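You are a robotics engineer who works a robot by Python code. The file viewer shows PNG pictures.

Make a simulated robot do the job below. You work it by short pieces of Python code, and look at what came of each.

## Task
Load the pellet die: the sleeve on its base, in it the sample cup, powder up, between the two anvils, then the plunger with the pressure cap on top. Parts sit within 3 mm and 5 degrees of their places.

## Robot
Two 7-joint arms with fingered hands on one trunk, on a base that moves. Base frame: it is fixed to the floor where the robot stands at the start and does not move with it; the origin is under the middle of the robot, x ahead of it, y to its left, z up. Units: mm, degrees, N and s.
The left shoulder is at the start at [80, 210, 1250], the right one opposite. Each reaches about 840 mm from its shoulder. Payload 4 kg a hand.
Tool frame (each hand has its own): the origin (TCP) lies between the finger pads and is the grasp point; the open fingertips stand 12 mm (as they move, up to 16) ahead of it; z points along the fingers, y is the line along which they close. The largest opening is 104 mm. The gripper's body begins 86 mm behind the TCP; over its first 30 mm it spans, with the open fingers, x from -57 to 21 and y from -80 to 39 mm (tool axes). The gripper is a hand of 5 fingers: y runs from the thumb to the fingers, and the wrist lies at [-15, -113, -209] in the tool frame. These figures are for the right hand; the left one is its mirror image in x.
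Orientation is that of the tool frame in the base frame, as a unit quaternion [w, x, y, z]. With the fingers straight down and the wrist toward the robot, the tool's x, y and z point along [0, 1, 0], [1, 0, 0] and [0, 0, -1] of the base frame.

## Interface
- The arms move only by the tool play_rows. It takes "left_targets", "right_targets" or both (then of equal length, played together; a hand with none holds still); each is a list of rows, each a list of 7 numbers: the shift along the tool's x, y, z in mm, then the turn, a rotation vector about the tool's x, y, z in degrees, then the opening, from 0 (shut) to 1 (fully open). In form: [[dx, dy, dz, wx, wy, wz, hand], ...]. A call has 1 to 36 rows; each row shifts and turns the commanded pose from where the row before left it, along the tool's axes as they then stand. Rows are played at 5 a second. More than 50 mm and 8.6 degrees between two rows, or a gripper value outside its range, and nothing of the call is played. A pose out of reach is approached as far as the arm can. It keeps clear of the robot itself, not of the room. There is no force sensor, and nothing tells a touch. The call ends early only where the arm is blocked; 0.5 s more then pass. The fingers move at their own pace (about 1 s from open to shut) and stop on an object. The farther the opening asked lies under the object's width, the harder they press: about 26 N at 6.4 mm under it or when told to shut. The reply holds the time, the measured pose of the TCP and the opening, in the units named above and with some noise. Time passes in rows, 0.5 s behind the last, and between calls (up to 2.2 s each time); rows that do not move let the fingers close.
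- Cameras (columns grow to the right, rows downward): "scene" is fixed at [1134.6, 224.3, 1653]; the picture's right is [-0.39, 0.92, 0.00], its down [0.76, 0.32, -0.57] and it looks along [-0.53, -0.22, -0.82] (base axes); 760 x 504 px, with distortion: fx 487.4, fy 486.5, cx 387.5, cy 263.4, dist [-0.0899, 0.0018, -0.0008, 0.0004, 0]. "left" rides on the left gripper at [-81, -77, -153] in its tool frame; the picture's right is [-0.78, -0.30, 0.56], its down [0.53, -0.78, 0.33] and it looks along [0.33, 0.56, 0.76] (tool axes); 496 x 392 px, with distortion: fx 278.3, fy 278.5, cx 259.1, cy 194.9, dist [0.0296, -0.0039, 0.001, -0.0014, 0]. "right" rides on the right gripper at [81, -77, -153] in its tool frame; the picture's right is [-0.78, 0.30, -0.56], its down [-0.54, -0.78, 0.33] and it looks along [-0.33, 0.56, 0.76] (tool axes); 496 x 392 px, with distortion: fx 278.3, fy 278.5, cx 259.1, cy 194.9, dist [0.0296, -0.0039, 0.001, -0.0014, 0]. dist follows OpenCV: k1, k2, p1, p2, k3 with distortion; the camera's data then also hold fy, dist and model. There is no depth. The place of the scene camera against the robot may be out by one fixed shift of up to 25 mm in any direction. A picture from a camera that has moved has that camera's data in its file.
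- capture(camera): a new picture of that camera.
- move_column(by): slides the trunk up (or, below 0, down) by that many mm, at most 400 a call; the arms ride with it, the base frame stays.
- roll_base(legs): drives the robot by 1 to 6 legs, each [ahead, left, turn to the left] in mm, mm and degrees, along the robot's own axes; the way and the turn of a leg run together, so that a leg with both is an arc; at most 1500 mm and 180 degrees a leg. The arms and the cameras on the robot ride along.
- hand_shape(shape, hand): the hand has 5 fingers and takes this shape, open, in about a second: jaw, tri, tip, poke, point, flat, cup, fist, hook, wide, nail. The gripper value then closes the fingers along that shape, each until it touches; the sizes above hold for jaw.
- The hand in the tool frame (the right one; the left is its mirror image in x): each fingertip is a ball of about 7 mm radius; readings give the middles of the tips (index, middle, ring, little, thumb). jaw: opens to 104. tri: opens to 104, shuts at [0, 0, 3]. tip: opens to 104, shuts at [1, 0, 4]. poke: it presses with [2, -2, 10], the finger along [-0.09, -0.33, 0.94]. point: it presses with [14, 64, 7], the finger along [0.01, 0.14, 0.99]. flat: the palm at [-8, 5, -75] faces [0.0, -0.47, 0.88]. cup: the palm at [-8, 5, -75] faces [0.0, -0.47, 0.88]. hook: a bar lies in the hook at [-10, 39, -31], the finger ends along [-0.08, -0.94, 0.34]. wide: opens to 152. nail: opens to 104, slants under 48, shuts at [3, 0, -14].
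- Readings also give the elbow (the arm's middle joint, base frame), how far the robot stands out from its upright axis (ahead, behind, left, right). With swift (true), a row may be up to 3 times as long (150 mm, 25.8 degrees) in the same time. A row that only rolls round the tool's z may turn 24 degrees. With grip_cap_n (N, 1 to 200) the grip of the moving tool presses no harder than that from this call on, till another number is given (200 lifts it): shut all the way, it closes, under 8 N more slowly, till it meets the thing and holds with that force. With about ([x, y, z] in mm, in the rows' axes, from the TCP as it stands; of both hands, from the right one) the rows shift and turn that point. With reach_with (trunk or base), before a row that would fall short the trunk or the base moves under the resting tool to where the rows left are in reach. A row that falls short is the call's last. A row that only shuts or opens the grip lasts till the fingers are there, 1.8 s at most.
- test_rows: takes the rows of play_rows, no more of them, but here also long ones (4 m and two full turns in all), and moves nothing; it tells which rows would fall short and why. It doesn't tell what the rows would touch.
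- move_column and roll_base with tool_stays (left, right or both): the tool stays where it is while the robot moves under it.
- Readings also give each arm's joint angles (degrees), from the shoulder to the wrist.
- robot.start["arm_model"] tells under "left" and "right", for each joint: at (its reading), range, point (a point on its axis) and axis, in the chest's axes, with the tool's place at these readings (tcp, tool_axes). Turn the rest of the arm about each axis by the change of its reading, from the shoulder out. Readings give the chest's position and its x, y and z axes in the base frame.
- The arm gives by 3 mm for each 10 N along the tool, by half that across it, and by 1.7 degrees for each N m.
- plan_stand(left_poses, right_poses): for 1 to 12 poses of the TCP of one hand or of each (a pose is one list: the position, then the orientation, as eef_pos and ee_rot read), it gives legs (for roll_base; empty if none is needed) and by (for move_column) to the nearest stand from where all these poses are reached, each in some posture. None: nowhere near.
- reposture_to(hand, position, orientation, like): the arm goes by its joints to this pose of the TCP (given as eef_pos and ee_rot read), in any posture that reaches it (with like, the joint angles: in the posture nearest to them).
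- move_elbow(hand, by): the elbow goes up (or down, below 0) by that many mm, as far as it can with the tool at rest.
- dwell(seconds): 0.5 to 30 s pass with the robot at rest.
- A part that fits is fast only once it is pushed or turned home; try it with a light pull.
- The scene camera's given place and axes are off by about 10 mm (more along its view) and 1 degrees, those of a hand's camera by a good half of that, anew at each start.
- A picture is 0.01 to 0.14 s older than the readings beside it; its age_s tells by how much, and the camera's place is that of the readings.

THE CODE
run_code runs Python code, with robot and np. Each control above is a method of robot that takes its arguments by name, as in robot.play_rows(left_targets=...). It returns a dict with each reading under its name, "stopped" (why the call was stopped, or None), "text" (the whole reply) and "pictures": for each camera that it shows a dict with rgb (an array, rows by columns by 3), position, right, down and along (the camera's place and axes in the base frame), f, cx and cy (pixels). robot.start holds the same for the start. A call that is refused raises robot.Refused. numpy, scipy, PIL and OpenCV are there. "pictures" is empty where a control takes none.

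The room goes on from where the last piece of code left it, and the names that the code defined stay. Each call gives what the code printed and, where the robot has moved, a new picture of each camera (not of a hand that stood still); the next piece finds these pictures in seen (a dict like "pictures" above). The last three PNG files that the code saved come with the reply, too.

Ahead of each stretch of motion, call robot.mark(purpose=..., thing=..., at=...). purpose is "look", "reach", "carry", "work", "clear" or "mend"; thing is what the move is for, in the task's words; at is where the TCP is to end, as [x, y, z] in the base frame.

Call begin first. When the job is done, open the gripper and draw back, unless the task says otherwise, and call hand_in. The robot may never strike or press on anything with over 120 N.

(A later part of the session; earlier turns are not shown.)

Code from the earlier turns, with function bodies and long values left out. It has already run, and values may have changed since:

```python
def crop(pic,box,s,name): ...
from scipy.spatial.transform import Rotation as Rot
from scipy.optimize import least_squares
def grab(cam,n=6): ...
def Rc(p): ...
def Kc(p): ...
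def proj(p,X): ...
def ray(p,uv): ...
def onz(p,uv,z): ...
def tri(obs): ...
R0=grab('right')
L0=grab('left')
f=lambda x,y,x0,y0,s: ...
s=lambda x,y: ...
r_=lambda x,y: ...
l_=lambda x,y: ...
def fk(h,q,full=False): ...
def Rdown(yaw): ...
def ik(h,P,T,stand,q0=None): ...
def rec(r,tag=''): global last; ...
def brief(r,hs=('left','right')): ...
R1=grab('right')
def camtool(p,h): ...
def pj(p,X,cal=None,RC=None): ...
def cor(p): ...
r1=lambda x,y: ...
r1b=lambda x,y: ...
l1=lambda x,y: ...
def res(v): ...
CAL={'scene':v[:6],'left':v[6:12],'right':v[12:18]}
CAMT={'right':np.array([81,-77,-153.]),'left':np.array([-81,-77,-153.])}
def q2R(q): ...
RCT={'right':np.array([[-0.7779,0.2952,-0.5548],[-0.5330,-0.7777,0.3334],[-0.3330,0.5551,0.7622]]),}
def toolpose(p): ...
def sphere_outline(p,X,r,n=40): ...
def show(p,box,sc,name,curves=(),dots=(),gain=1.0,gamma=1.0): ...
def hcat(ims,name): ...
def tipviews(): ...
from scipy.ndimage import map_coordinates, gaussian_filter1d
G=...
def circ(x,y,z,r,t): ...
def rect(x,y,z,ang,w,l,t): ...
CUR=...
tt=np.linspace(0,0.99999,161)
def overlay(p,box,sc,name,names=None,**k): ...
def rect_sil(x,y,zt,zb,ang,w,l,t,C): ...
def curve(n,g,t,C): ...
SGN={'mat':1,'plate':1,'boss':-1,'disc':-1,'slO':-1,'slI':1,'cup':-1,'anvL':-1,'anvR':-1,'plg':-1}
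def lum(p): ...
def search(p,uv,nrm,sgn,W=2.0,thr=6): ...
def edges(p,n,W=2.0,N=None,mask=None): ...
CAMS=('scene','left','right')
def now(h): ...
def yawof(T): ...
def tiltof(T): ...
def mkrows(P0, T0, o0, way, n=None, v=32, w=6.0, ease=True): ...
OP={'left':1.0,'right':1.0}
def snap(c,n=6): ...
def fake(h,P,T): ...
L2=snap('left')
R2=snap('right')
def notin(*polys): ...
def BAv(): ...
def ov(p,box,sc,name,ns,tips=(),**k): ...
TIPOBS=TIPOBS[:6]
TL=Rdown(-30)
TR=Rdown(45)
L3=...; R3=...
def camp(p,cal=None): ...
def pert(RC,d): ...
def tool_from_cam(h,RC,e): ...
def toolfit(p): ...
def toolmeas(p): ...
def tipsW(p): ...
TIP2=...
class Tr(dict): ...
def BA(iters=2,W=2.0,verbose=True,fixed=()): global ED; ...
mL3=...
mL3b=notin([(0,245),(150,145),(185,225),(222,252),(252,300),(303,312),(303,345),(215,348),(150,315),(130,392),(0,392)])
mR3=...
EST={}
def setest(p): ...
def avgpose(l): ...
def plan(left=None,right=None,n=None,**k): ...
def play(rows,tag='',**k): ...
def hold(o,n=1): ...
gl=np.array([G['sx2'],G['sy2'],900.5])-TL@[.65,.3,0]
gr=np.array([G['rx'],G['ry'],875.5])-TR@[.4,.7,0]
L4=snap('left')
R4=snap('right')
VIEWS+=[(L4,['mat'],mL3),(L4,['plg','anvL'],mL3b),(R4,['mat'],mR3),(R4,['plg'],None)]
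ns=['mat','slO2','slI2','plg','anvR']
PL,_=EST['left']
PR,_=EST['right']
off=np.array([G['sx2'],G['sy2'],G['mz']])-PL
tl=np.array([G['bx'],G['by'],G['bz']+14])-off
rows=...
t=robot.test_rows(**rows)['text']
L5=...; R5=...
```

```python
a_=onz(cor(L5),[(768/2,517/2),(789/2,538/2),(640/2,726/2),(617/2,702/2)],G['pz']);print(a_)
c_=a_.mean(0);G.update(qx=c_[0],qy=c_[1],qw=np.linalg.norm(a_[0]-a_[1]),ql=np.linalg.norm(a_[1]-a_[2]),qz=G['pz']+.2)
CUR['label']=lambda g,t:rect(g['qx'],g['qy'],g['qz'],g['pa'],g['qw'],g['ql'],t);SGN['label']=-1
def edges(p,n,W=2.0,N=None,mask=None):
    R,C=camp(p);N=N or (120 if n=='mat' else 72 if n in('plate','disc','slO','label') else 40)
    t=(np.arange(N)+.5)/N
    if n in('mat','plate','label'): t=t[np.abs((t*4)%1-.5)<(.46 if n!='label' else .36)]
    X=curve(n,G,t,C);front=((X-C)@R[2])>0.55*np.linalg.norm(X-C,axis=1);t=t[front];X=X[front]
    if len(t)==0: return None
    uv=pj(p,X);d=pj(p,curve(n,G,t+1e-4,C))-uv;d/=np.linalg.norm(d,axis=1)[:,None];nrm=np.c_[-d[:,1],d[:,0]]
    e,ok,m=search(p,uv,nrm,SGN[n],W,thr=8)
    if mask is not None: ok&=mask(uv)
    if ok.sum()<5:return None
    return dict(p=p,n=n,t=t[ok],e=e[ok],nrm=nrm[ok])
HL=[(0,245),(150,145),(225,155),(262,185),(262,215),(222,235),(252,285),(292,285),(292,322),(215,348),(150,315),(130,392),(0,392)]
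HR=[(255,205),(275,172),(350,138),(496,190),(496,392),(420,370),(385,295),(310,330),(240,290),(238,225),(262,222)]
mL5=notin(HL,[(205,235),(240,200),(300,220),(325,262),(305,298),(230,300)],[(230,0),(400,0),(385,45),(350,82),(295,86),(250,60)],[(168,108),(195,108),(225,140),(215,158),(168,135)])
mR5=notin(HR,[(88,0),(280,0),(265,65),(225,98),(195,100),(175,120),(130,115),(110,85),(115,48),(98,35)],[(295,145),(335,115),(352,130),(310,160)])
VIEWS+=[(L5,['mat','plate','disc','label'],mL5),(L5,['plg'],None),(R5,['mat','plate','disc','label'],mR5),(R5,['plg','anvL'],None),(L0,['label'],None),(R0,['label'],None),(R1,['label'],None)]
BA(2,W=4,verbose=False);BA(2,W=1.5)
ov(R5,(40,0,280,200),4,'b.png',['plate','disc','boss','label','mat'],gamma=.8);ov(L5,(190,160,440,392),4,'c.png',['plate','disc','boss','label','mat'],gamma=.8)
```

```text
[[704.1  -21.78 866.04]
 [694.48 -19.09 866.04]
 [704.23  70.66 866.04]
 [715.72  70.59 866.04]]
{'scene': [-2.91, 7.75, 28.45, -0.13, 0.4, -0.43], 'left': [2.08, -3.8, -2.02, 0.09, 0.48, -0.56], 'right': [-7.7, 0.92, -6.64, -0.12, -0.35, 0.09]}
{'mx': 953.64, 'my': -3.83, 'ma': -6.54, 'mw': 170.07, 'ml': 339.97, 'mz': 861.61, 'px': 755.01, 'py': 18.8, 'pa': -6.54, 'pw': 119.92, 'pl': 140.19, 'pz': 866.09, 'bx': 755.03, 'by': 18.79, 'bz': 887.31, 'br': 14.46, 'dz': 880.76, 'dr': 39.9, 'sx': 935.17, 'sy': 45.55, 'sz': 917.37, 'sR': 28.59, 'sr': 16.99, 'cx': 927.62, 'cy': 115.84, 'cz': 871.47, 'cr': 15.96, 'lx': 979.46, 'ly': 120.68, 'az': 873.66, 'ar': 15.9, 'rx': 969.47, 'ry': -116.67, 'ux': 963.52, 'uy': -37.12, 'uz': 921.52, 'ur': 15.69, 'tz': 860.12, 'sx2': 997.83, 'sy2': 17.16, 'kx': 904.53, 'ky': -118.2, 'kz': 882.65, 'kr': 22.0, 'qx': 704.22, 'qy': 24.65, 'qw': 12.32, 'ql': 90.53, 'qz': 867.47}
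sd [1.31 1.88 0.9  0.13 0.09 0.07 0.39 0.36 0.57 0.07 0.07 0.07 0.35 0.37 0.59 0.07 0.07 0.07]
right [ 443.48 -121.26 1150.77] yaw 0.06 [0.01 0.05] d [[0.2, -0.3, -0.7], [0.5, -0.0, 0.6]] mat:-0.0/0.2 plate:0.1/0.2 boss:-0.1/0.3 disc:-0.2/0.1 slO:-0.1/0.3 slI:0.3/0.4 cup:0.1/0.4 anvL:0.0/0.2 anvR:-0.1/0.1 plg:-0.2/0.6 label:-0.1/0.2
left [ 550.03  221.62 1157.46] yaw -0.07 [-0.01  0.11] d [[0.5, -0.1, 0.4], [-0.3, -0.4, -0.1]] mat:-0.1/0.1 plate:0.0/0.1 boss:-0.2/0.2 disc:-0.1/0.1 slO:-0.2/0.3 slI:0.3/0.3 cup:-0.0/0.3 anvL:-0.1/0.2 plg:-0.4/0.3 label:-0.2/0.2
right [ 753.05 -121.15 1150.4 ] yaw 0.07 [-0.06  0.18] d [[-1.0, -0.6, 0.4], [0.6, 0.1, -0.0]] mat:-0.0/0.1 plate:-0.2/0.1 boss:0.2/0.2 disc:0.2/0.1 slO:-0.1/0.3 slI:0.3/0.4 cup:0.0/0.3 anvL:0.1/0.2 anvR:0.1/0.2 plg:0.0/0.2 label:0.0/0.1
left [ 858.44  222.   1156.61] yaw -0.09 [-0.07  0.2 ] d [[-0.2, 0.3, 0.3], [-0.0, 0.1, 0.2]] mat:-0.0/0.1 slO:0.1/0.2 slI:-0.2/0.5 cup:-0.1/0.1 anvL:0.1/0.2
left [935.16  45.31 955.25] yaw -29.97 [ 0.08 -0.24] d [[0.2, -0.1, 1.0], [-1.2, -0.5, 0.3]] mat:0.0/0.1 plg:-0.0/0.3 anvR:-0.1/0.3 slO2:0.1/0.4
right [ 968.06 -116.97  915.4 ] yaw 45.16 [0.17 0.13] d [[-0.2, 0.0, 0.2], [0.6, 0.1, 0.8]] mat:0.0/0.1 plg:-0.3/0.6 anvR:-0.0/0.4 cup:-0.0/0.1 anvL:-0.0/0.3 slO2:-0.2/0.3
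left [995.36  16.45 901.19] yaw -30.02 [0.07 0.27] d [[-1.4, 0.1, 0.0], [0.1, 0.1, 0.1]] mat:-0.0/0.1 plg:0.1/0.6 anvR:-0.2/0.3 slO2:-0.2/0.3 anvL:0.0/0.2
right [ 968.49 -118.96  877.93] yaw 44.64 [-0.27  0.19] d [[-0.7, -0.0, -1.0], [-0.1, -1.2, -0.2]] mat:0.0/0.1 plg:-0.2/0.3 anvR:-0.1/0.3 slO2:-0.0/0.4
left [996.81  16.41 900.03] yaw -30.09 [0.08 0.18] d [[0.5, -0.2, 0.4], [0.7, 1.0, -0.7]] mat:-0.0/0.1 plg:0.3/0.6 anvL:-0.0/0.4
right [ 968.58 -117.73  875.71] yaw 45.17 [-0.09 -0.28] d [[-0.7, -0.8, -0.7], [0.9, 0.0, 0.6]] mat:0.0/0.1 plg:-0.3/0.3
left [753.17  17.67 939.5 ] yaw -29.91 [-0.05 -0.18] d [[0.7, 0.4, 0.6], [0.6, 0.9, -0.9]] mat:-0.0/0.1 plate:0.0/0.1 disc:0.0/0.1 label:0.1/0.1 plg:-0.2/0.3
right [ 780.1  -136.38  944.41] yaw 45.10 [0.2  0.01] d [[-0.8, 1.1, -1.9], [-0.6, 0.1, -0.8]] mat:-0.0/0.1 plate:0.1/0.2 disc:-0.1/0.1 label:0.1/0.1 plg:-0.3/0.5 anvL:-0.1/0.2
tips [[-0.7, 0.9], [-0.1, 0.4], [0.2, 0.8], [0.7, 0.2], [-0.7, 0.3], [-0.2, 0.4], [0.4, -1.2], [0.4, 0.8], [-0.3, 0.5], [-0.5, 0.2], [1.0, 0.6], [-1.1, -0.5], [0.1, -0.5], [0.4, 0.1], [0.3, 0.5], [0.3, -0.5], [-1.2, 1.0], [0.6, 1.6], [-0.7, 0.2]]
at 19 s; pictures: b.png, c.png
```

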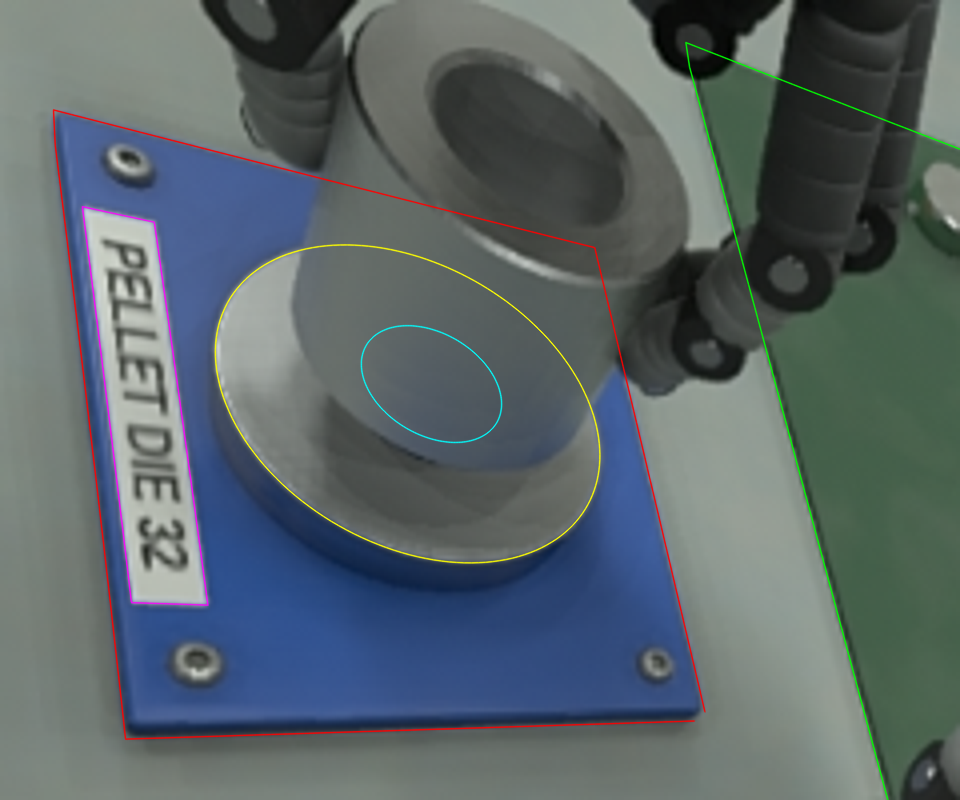

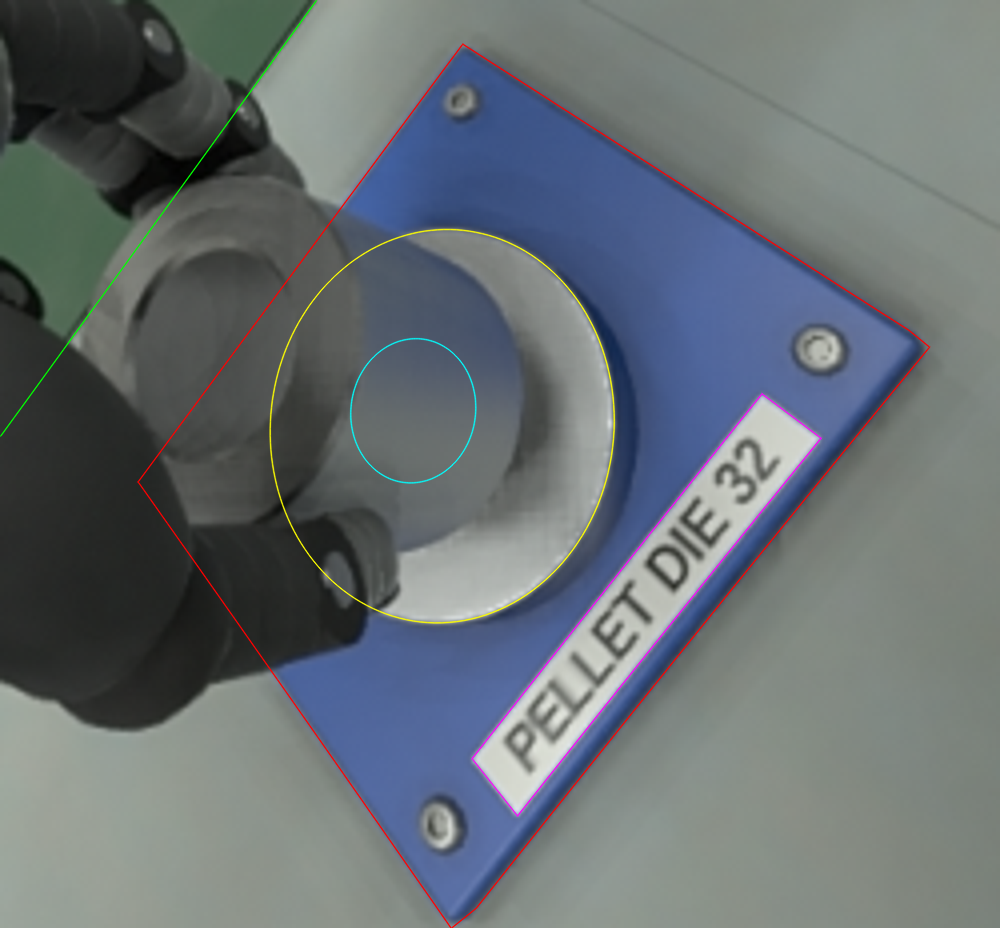

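```python
from scipy.spatial import ConvexHull
A180=np.linspace(0,2*np.pi,144,endpoint=False)
def axisR(b): return Rot.from_rotvec(np.radians([b[3],b[4],0])).as_matrix()
def ring(b,r,h,a=A180): return b[:3]+np.c_[r*np.cos(a),r*np.sin(a),h+0*a]@axisR(b).T
def hull(p,b,prof):
    uv=pj(p,np.vstack([ring(b,r,h) for r,h in prof]));return uv[ConvexHull(uv).vertices]
def sdist(V,e):
    d=np.roll(V,-1,0)-V;n=np.c_[d[:,1],-d[:,0]];n/=np.linalg.norm(n,axis=1)[:,None]+1e-12
    return (e@n.T-(V*n).sum(1)).max(1)
def resample(V,step=1.5):
    W_=np.vstack([V,V[:1]]);L=np.r_[0,np.cumsum(np.linalg.norm(np.diff(W_,axis=0),axis=1))];u=np.arange(0,L[-1],step)
    g=lambda u:np.c_[np.interp(u%L[-1],L,W_[:,0]),np.interp(u%L[-1],L,W_[:,1])]
    d=g(u+.7)-g(u-.7);d/=np.linalg.norm(d,axis=1)[:,None];return g(u),np.c_[d[:,1],-d[:,0]]
def csearch(p,uv,nrm,W,thr):
    ss=np.arange(-W-1,W+1.01,.1);P=uv[:,None]+nrm[:,None]*ss[None,:,None];tg=np.c_[-nrm[:,1],nrm[:,0]][:,None];g=0
    for c in range(3):
        prof=np.mean([map_coordinates(p['f32'][...,c],[(P+k*tg)[...,1],(P+k*tg)[...,0]],order=1,mode='nearest') for k in(-1,0,1)],0)
        g=g+(gaussian_filter1d(prof,5,axis=1,order=1,mode='nearest')*10)**2
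    g2=np.sqrt(g/3)[:,10:-10];i=g2.argmax(1);m=g2.max(1);H,Wd=p['f32'].shape[:2]
    ok=(m>thr)&(i>0)&(i<g2.shape[1]-1)&(uv[:,0]>3)&(uv[:,0]<Wd-4)&(uv[:,1]>3)&(uv[:,1]<H-4)
    return uv+nrm*ss[10:-10][i][:,None],ok
def cylprof(R,H,c=1.): return [(R-c,0),(R,c),(R,H-c),(R-c,H)]
def fitbody(b0,feats,Ws=(3,2,1.2,1.2),thr=4,prior=(5,5,5,4,4),pb=None,extra=(),verbose=True):
    # feats: (picture, profile or function of extra parameters, mask)
    b=np.r_[np.array(b0,float),extra];pb=np.array(b0 if pb is None else pb,float)
    PF=lambda pr,b:pr(b[5:]) if callable(pr) else pr
    for W in Ws:
        E=[]
        for p,pr,mk in feats:
            uv,n=resample(hull(p,b,PF(pr,b)));e,ok=csearch(p,uv,n,W,thr)
            if mk is not None: ok&=mk(uv)
            E.append(e[ok])
        def res(b): return np.concatenate([sdist(hull(p,b,PF(pr,b)),e)/.35 for (p,pr,mk),e in zip(feats,E)]+[2*(b[:5]-pb)/prior,(b[5:]-np.array(extra))/1.])
        sol=least_squares(res,b,loss='cauchy',diff_step=None,x_scale=1.,jac='3-point');b=sol.x
    if verbose: print('body',b,'sd',2*np.sqrt(np.diag(np.linalg.inv(sol.jac.T@sol.jac))),[(len(e),round(float(np.median(sdist(hull(p,b,PF(pr,b)),e))),2),round(float(np.std(sdist(hull(p,b,PF(pr,b)),e))),2)) for (p,pr,mk),e in zip(feats,E)])
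    return b,E
def showbody(p,b,feats,E,box,sc,name=None,more=(),**k):
    cs=[];ds=[]
    for (q,pr,mk),e in zip(feats,E):
        if q is p: V=hull(p,b,pr(b[5:]) if callable(pr) else pr);cs.append(np.vstack([V,V[:1]]));ds.append(e)
    return show(p,box,sc,name,cs+list(more),[np.zeros((0,2))]*4+[np.vstack(ds)] if ds else (),**k)
setest(L5);setest(R5)
b0=np.r_[EST['left'][0]+[1.2,.7,-38.5],0,0]
fl=notin([(0,245),(150,145),(225,155),(262,185),(268,208),(250,203),(232,205),(205,240),(236,288),(292,284),(292,322),(215,348)],[(185,225),(215,230),(240,290),(200,300)])
fr=notin([(88,0),(128,0),(120,45),(95,40)],[(205,58),(240,58),(240,100),(190,100)])
sp=lambda x:cylprof(x[0],56,1.)
feats=[(L5,sp,fl),(R5,sp,fr),(R5,lambda x:[(x[1],56)],None),(L5,lambda x:[(x[1],56)],notin([(185,225),(215,240),(240,290),(200,300)]))]
bs,E=fitbody(b0,feats,extra=(28.7,17.3))
print('offset of sleeve foot from boss',bs[:3]-[G['bx'],G['by'],G['dz']])
showbody(R5,bs,feats,E,(90,0,240,140),7,'b.png',gamma=.8);showbody(L5,bs,feats,E,(190,185,340,315),7,'c.png',gamma=.8);
```

```text
body [754.22  17.2  900.37  -1.69   0.47  29.06  17.8 ] sd [0.14 0.14 0.15 0.16 0.16 0.08 0.07] [(82, -0.0, 0.19), (137, 0.0, 0.17), (81, -0.01, 0.18), (67, 0.08, 0.31)]
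offset of sleeve foot from boss [-0.81 -1.59 19.61]
at 19 s; pictures: b.png, c.png
```

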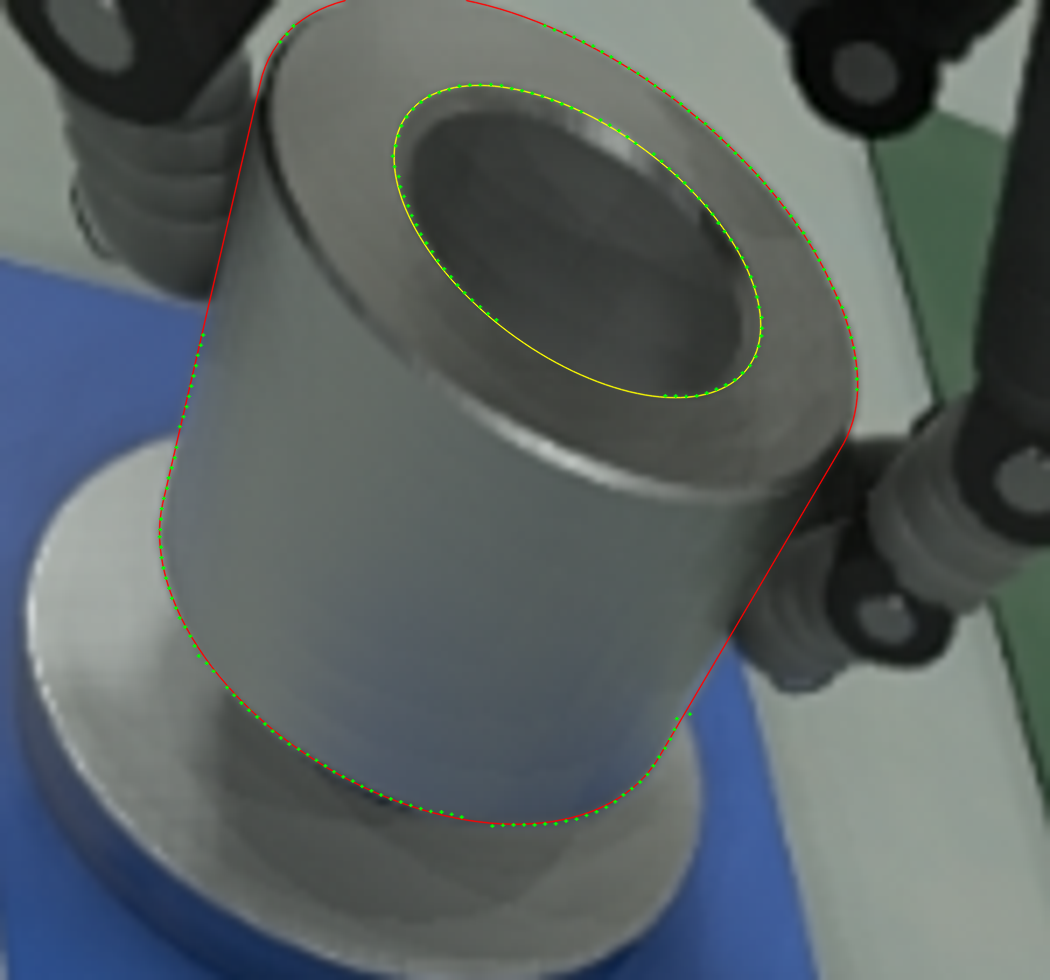

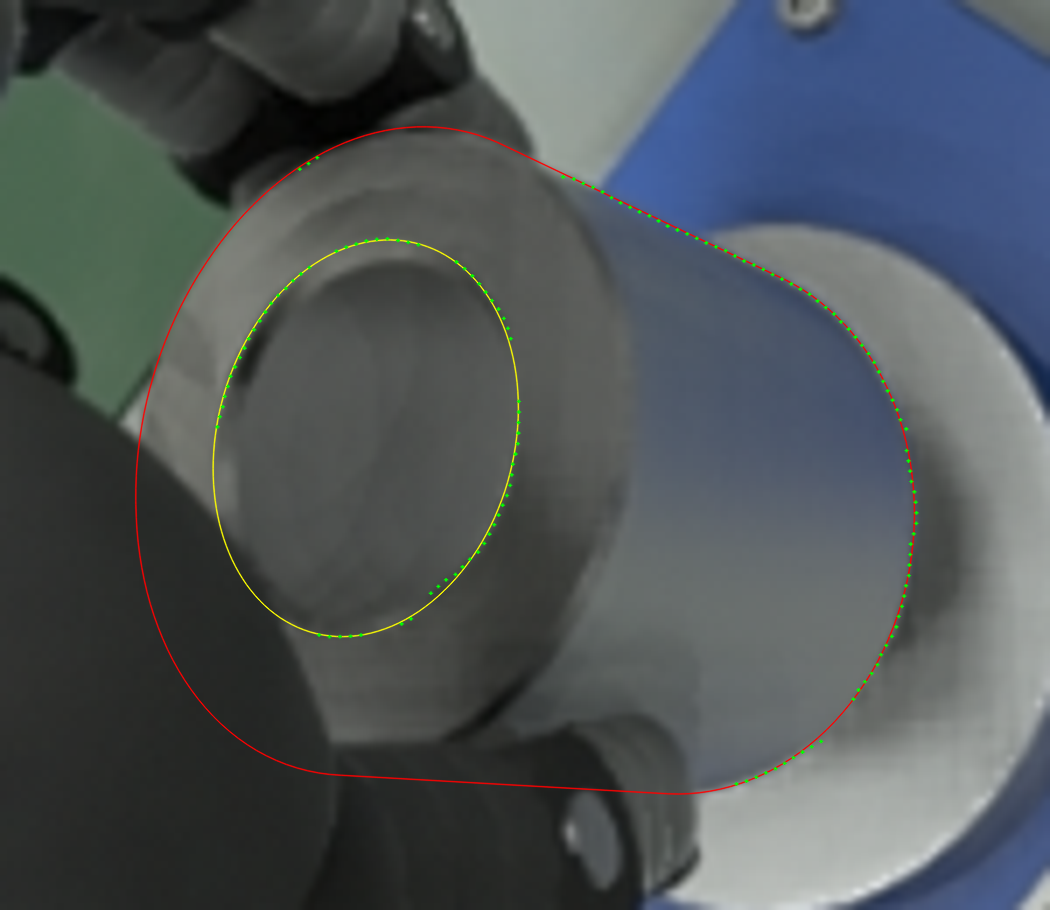

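```python
def goal_for(h,b,B,level=True):
    P,T=EST[h];Rr=axisR(b).T if level else np.eye(3)
    return np.array(B)+Rr@(P-b[:3]),Rr@T
def body_in_tool(h,b): P,T=EST[h];return T.T@(b[:3]-P),T.T@axisR(b)[:,2]
def body_from_tool(h,bt):
    P,T=EST[h];ax=T@bt[1];return np.r_[P+T@bt[0],np.degrees(-ax[1]),np.degrees(ax[0])]
def register(p,sets,Ws=(4,2,1.2,1.2),verbose=True):
    # camera pose of one picture from the fixed scene, with the readings as a prior
    h=p['cam'];p['RC']=camp(p)
    for W in Ws:
        E=[e for ns,mk in sets for n in ns for e in[edges(p,n,W,mask=mk)] if e];RC0=p['RC']
        def res(d):
            RC=pert(RC0,d);P,T=tool_from_cam(h,RC,CAL[h])
            return np.concatenate([((pj(p,curve(e['n'],G,e['t'],RC[1]),RC=RC)-e['e'])*e['nrm']).sum(1)/.4 for e in E]+[np.r_[(P-Pm)/.7,np.degrees(Rot.from_matrix(T@Tm.T).as_rotvec())/.15] for Pm,Tm in toolmeas(p)])
        sol=least_squares(res,np.zeros(6),loss='soft_l1',jac='3-point');p['RC']=pert(RC0,sol.x)
    setest(p);P,T=EST[h]
    if verbose: print(h,'fit',P,'yaw %.2f'%yawof(T),tiltof(T)[:2],'n',[(e['n'],len(e['t'])) for e in E],'rms %.2f'%(np.sqrt(np.mean(sol.fun**2))*.4))
bt=body_in_tool('left',bs)
Pg,Tg=goal_for('left',bs,[G['bx'],G['by'],889.5])
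robot.mark(purpose='carry',thing='sleeve',at=Pg.round(1).tolist())
r=play(plan(left=[(Pg,Tg,0)],n=4),'sleeve-low');print(Pg)
L6=snap('left');R6=snap('right')
register(L6,[(['mat','plate','disc','label'],mL5)]);R6['RC']=R5['RC'];register(R6,[(['mat','plate','disc','label'],mR5)])
feats=[(L6,sp,fl),(R6,sp,notin([(88,0),(128,0),(120,55),(95,50)],[(200,62),(240,62),(240,108),(185,108)])),(R6,lambda x:[(x[1],56)],None),(L6,lambda x:[(x[1],56)],notin([(185,225),(215,240),(240,290),(200,300)]))]
bs,E=fitbody(body_from_tool('left',bt),feats,extra=(29.05,17.8))
print('offset of sleeve foot from boss',bs[:3]-[G['bx'],G['by'],G['dz']])
showbody(R6,bs,feats,E,(80,0,240,150),6,'b.png',more=[pj(R6,CUR['disc'](G,tt))],gamma=.8);showbody(L6,bs,feats,E,(190,185,370,330),6,'c.png',more=[pj(L6,CUR['disc'](G,tt))],gamma=.8);
```

```text
left [752.77  18.39 929.39] yaw -29.89 tilt [ 1.38 -0.72] open 44.5 
  tips [[-9.2, 31.5, 3.8], [8.8, 31.4, 3.9], [-0.3, -33.1, 2.9]] q [11.3, 19.8, -43.6, 108.7, 8.9, -85.7, 7.0] elbow [471.4, 239.4, 962.6]
t 20.0 stopped None
[753.67  18.11 928.62]
left fit [753.92  17.99 928.96] yaw -29.85 [ 1.46 -0.71] n [('mat', 20), ('plate', 45), ('disc', 36), ('label', 48)] rms 0.14
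right fit [ 780.01 -136.7   943.84] yaw 45.05 [0.17 0.13] n [('mat', 34), ('plate', 46), ('disc', 46), ('label', 48)] rms 0.18
body [755.41  18.64 889.75  -0.07  -0.1   29.1   17.8 ] sd [0.15 0.14 0.17 0.15 0.17 0.08 0.07] [(76, -0.0, 0.23), (141, 0.0, 0.19), (78, -0.0, 0.22), (67, 0.0, 0.31)]
offset of sleeve foot from boss [ 0.38 -0.15  8.99]
at 20 s; pictures: scene, left, b.png, c.png
```

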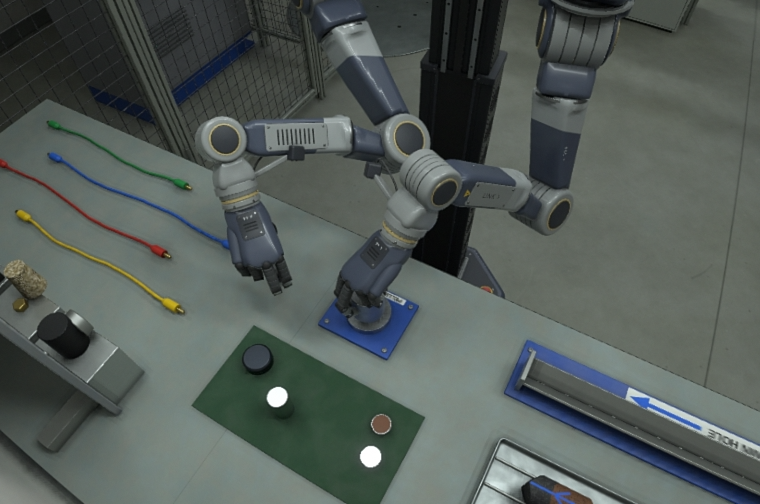

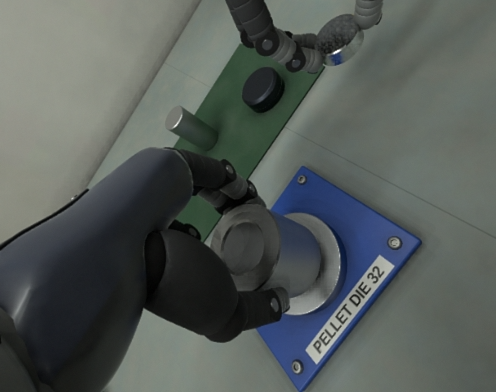

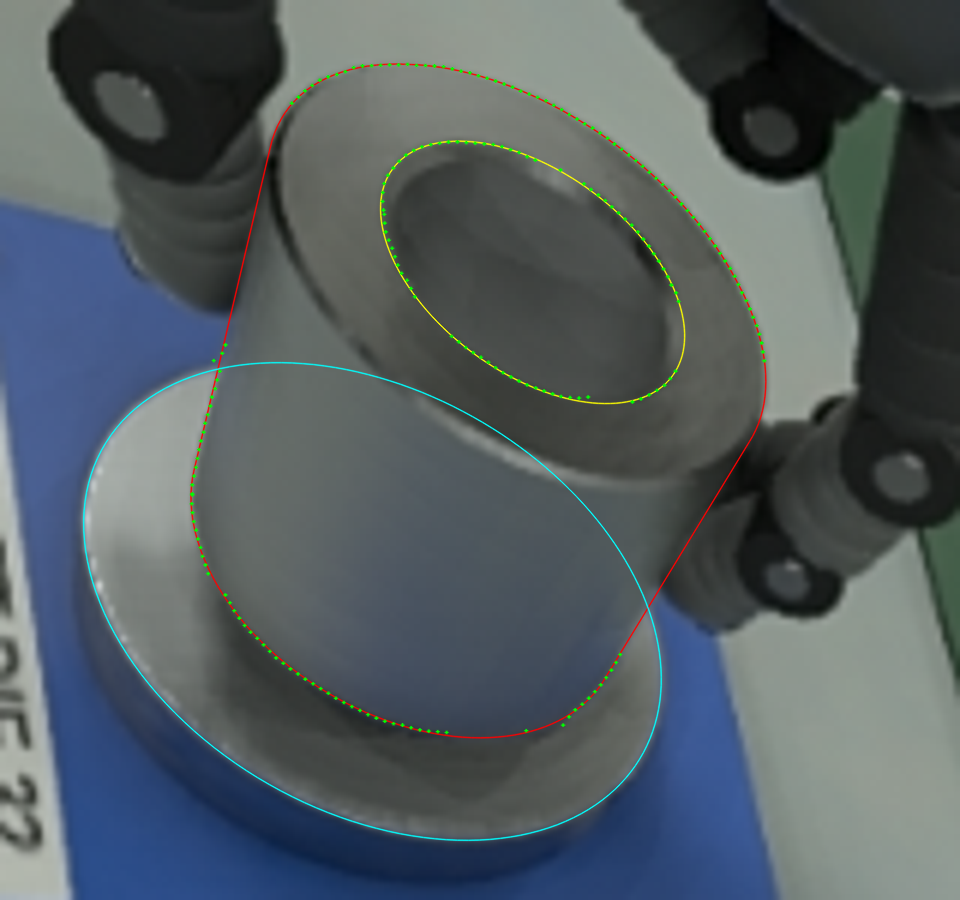

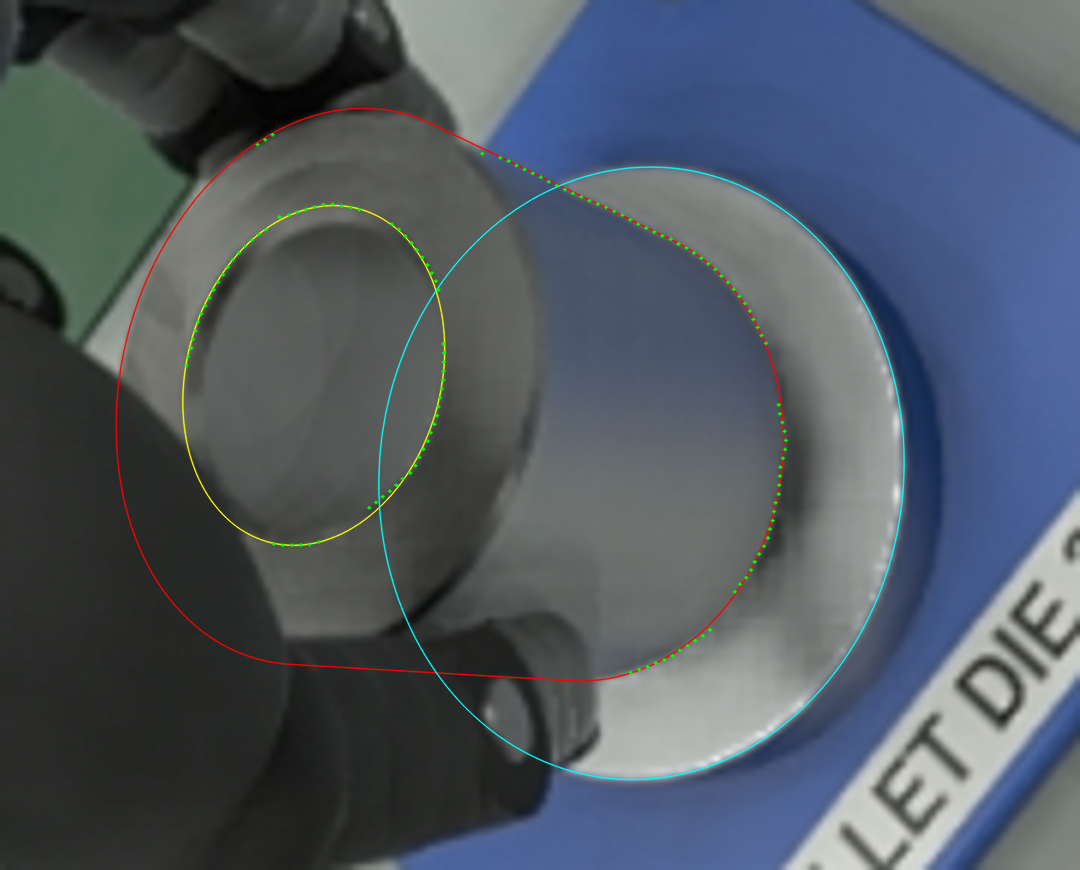

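```python
bt=body_in_tool('left',bs)
Pg,Tg=goal_for('left',bs,[G['bx'],G['by'],G['dz']-4.0],level=False)
robot.mark(purpose='carry',thing='sleeve',at=(Pg+[0,0,3]).round(1).tolist())
r=play(plan(left=[(Pg,Tg,0)],n=6),'sleeve-seat');print(Pg)
L7=snap('left');R7=snap('right')
register(L7,[(['mat','plate','disc','label'],mL5)]);R7['RC']=R6['RC'];register(R7,[(['mat','plate','disc','label'],mR5)])
feats=[(L7,sp,fl),(R7,sp,notin([(88,0),(128,0),(120,65),(95,60)],[(195,70),(240,70),(240,116),(180,116)])),(R7,lambda x:[(x[1],56)],None),(L7,lambda x:[(x[1],56)],notin([(185,225),(215,240),(240,290),(200,300)]))]
bs,E=fitbody([G['bx'],G['by'],G['dz'],0,0],feats,extra=(29.05,17.8))
print('offset of sleeve foot from boss',bs[:3]-[G['bx'],G['by'],G['dz']])
showbody(R7,bs,feats,E,(80,0,240,150),6,'b.png',more=[pj(R7,CUR['disc'](G,tt))],gamma=.8);showbody(L7,bs,feats,E,(190,185,370,330),6,'c.png',more=[pj(L7,CUR['disc'](G,tt))],gamma=.8);
```

```text
left [753.69  18.16 919.66] yaw -29.91 tilt [ 1.24 -0.95] open 44.5 
  tips [[-9.2, 31.5, 3.8], [8.8, 31.4, 3.9], [-0.3, -33.1, 2.9]] q [11.7, 18.3, -43.7, 107.8, 8.2, -83.6, 6.3] elbow [463.9, 241.1, 961.8]
t 21.3 stopped None
[753.54  18.13 915.96]
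left fit [753.9   17.95 920.04] yaw -29.89 [ 1.32 -0.86] n [('mat', 20), ('plate', 44), ('disc', 36), ('label', 48)] rms 0.13
right fit [ 779.55 -136.41  943.99] yaw 45.05 [0.18 0.07] n [('mat', 34), ('plate', 45), ('disc', 46), ('label', 48)] rms 0.21
body [755.17  18.53 881.3    0.06   0.09  29.06  17.79] sd [0.16 0.13 0.18 0.15 0.16 0.08 0.07] [(80, -0.0, 0.26), (143, -0.0, 0.24), (86, -0.01, 0.24), (67, -0.01, 0.27)]
offset of sleeve foot from boss [ 0.14 -0.26  0.54]
at 21 s; pictures: scene, left, b.png, c.png
```

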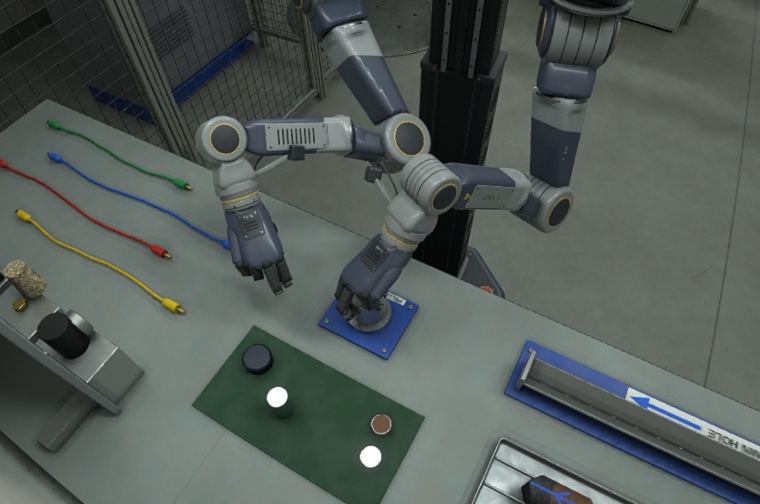

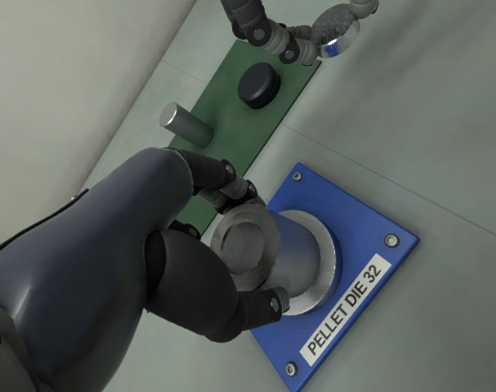

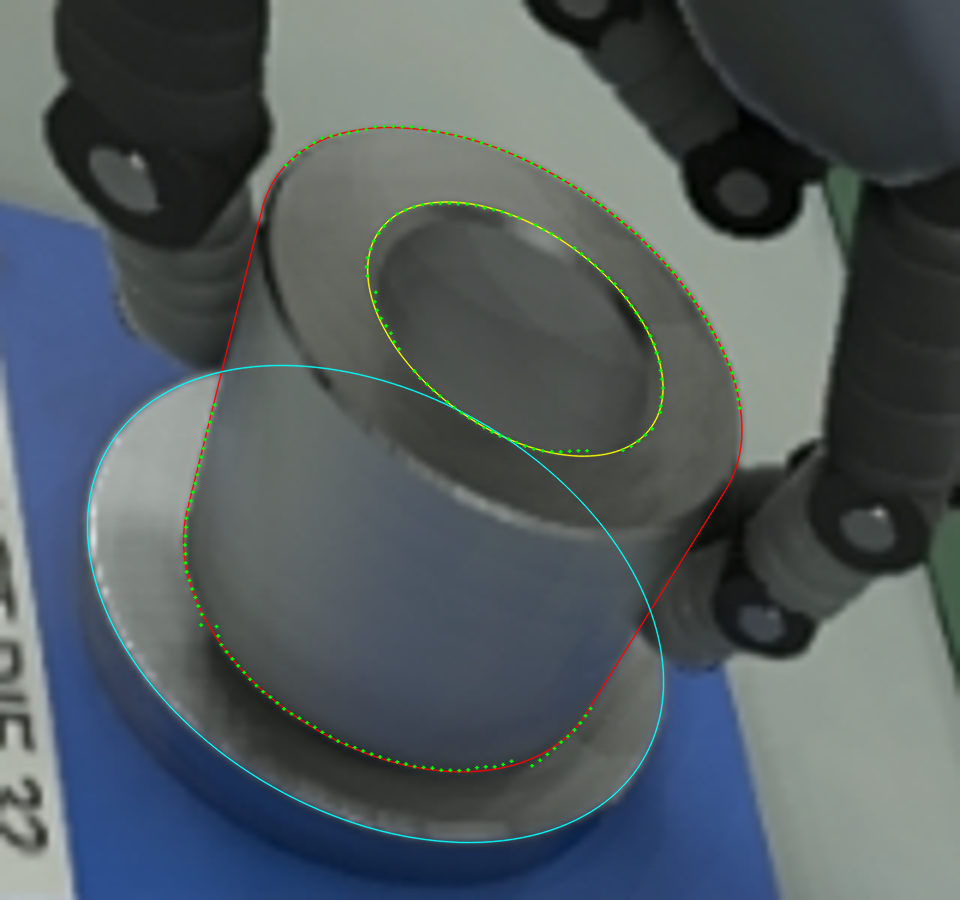

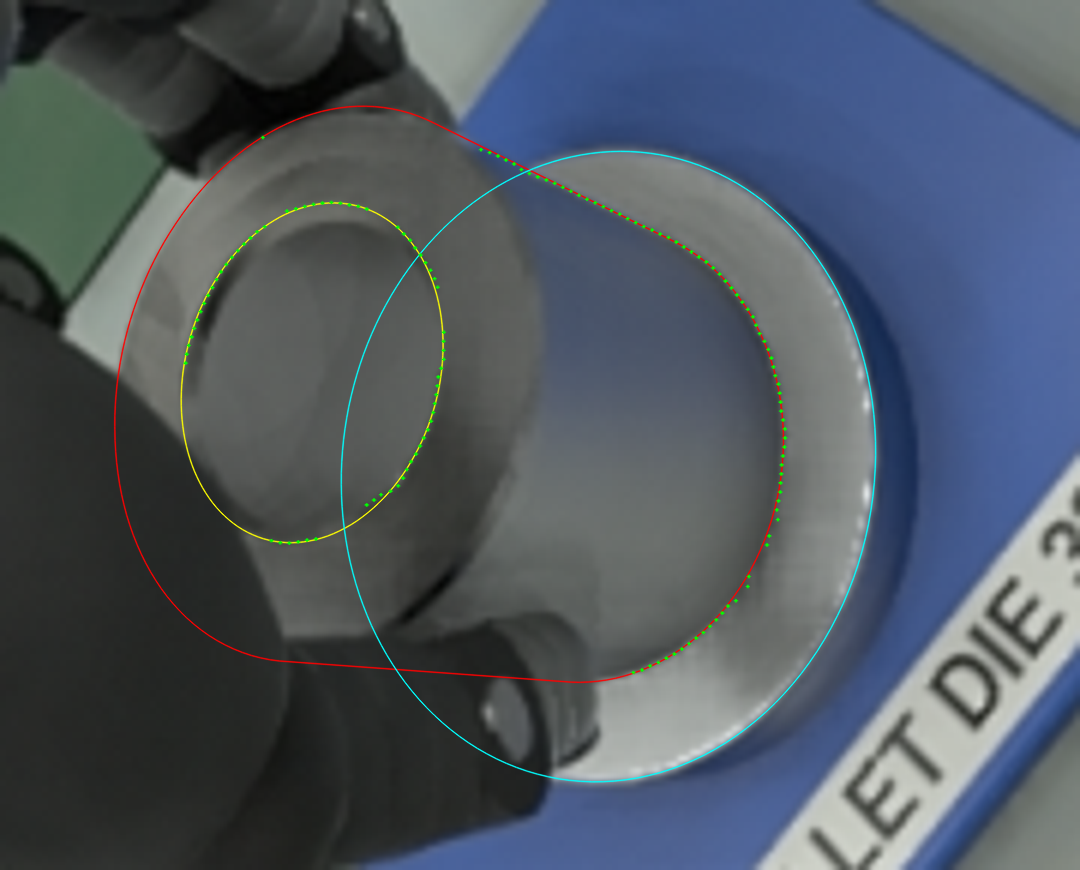

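```python
SL=np.array([bs[0],bs[1],G['dz']+.3])
P,T=EST['left'];EST['left']=(P+[0,0,-3.],T)
robot.mark(purpose='clear',thing='sleeve',at=[754,18,965])
TL=Rdown(-45)
gl=np.array([G['cx'],G['cy'],G['cz']+2.6])-TL@[0,.7,0]
OP['left']=.78
rows=plan(left=[(P+[0,0,30],T,.78),(P+[22,14,50],Rdown(-32),.74),([870,85,950],Rdown(-41),.55),(gl+[0,0,28],TL,.46)],v=28)
r1_=hold(.6)+hold(.7)+hold(.78)
print(robot.test_rows(**rows)['text'])
rec(robot.play_rows(left_targets=r1_+rows['left_targets'][:0]),'open') if False else None
rows['left_targets']=r1_+rows['left_targets']
robot.mark(purpose='reach',thing='sample cup (after letting go of the sleeve)',at=gl.round(1).tolist())
r=play(rows,'to-cup')
S8=snap('scene');L8=snap('left');R8=snap('right')
ov(L8,(0,0,496,392),2,'c.png',['mat','cup','anvL','plg'],gamma=.8)
```

```text
every row is in reach
left fingertips at the last pose, as now bent (base frame): [[943.0, 88.0, 897.0], [956.0, 101.0, 897.0], [941.0, 138.0, 967.0], [949.0, 147.0, 971.0], [903.0, 140.0, 898.0]]
left [925.12 116.64 900.81] yaw -44.70 tilt [0.45 0.19] open 47.8 
  tips [[-8.2, 31.4, 4.1], [8.8, 30.9, 4.5], [0.2, -31.5, 2.4]] q [16.6, 44.5, -32.0, 65.0, 41.5, -72.4, -32.5] elbow [575.1, 277.7, 1023.0]
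t 25.9 stopped None
at 26 s; pictures: scene, left, c.png
```

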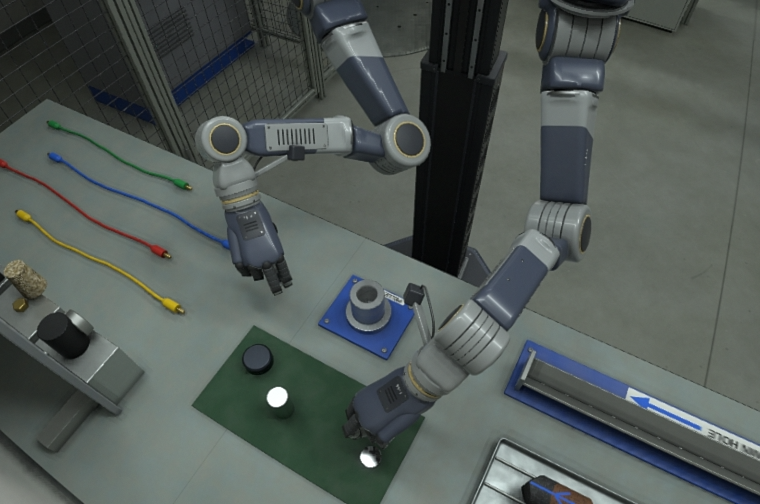

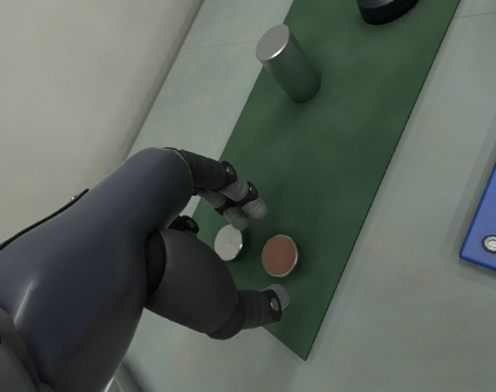

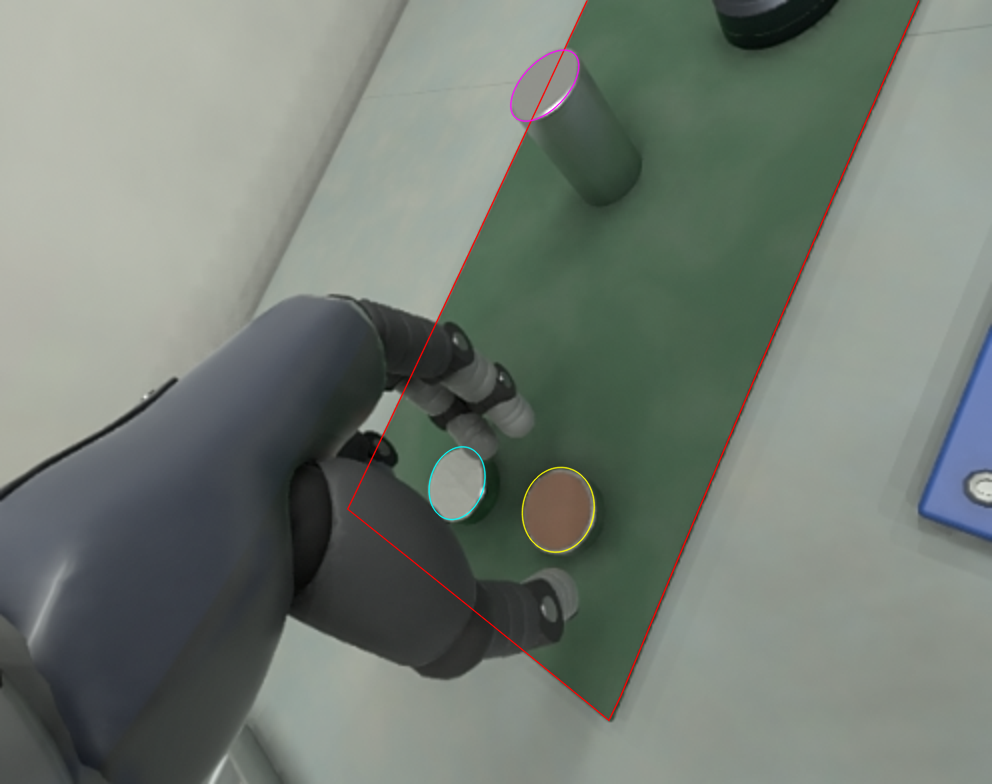

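```python
mL8=notin([(0,245),(150,145),(225,155),(270,205),(265,222),(245,230),(212,232),(215,255),(240,288),(292,282),(292,322),(215,348),(150,315),(130,392),(0,392)])
VIEWS+=[(L8,['mat'],notin(HL,[(252,20),(295,20),(295,60),(260,75)])),(L8,['cup','anvL','plg','plate'],mL8)]
BA(1,W=4,verbose=False);BA(2,W=1.5,verbose=False);BAv()
setest(L8);print(EST['left'][0])
gl=np.array([G['cx'],G['cy'],G['cz']+3.0])-TL@[0,.7,0]
robot.mark(purpose='reach',thing='sample cup',at=gl.round(1).tolist())
r=play(plan(left=[(gl+[0,0,10],TL,.44),(gl,TL,.42)],n=5),'cup-down');print(gl)
L9=snap('left')
register(L9,[(['mat'],notin(HL,[(252,0),(295,0),(295,60),(260,75)])),(['cup','anvL','plg','plate'],mL8)])
P,T=EST['left'];print('cup top in tool',T.T@([G['cx'],G['cy'],G['cz']]-P),tipsW(L9)[[0,1,4]])
ov(L9,(190,160,350,330),6,'c.png',['mat','cup','anvL'],tips=(L9,),gamma=.8);
```

```text
{'scene': [-3.13, 8.93, 28.3, -0.22, 0.39, -0.42], 'left': [1.94, -3.8, -2.03, 0.1, 0.45, -0.57], 'right': [-7.71, 0.95, -6.68, -0.12, -0.35, 0.09]}
{'mx': 953.55, 'my': -3.87, 'ma': -6.54, 'mw': 170.02, 'ml': 339.89, 'mz': 861.69, 'px': 754.82, 'py': 18.74, 'pa': -6.52, 'pw': 119.69, 'pl': 140.04, 'pz': 866.43, 'bx': 754.94, 'by': 18.74, 'bz': 887.44, 'br': 14.46, 'dz': 880.89, 'dr': 39.89, 'sx': 935.14, 'sy': 45.52, 'sz': 917.37, 'sR': 28.59, 'sr': 16.99, 'cx': 927.56, 'cy': 115.82, 'cz': 871.49, 'cr': 15.93, 'lx': 979.4, 'ly': 120.67, 'az': 873.71, 'ar': 15.9, 'rx': 969.39, 'ry': -116.66, 'ux': 963.52, 'uy': -37.1, 'uz': 921.47, 'ur': 15.7, 'tz': 860.18, 'sx2': 997.81, 'sy2': 17.19, 'kx': 904.53, 'ky': -118.2, 'kz': 882.65, 'kr': 22.0, 'qx': 704.14, 'qy': 24.6, 'qw': 12.31, 'ql': 90.51, 'qz': 867.62}
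[925.37 116.84 900.8 ]
left [927.86 115.48 875.56] yaw -45.29 tilt [-0.13  0.15] open 44.2 
  tips [[-8.1, 29.7, 3.6], [9.0, 27.9, 4.4], [0.2, -29.3, 2.6]] q [16.0, 43.2, -31.7, 61.3, 42.3, -68.4, -35.8] elbow [570.0, 274.4, 1018.9]
t 27.1 stopped None
[927.07 116.31 874.49]
left fit [927.69 115.27 874.79] yaw -45.30 [-0.14  0.19] n [('mat', 36), ('cup', 40), ('anvL', 6), ('plg', 15), ('plate', 5)] rms 0.23
cup top in tool [ 0.31 -0.48  3.3 ] [[942.81  88.45 871.21]
 [953.7  101.76 870.34]
 [907.22 136.23 872.21]]
at 27 s; pictures: scene, left, c.png
```

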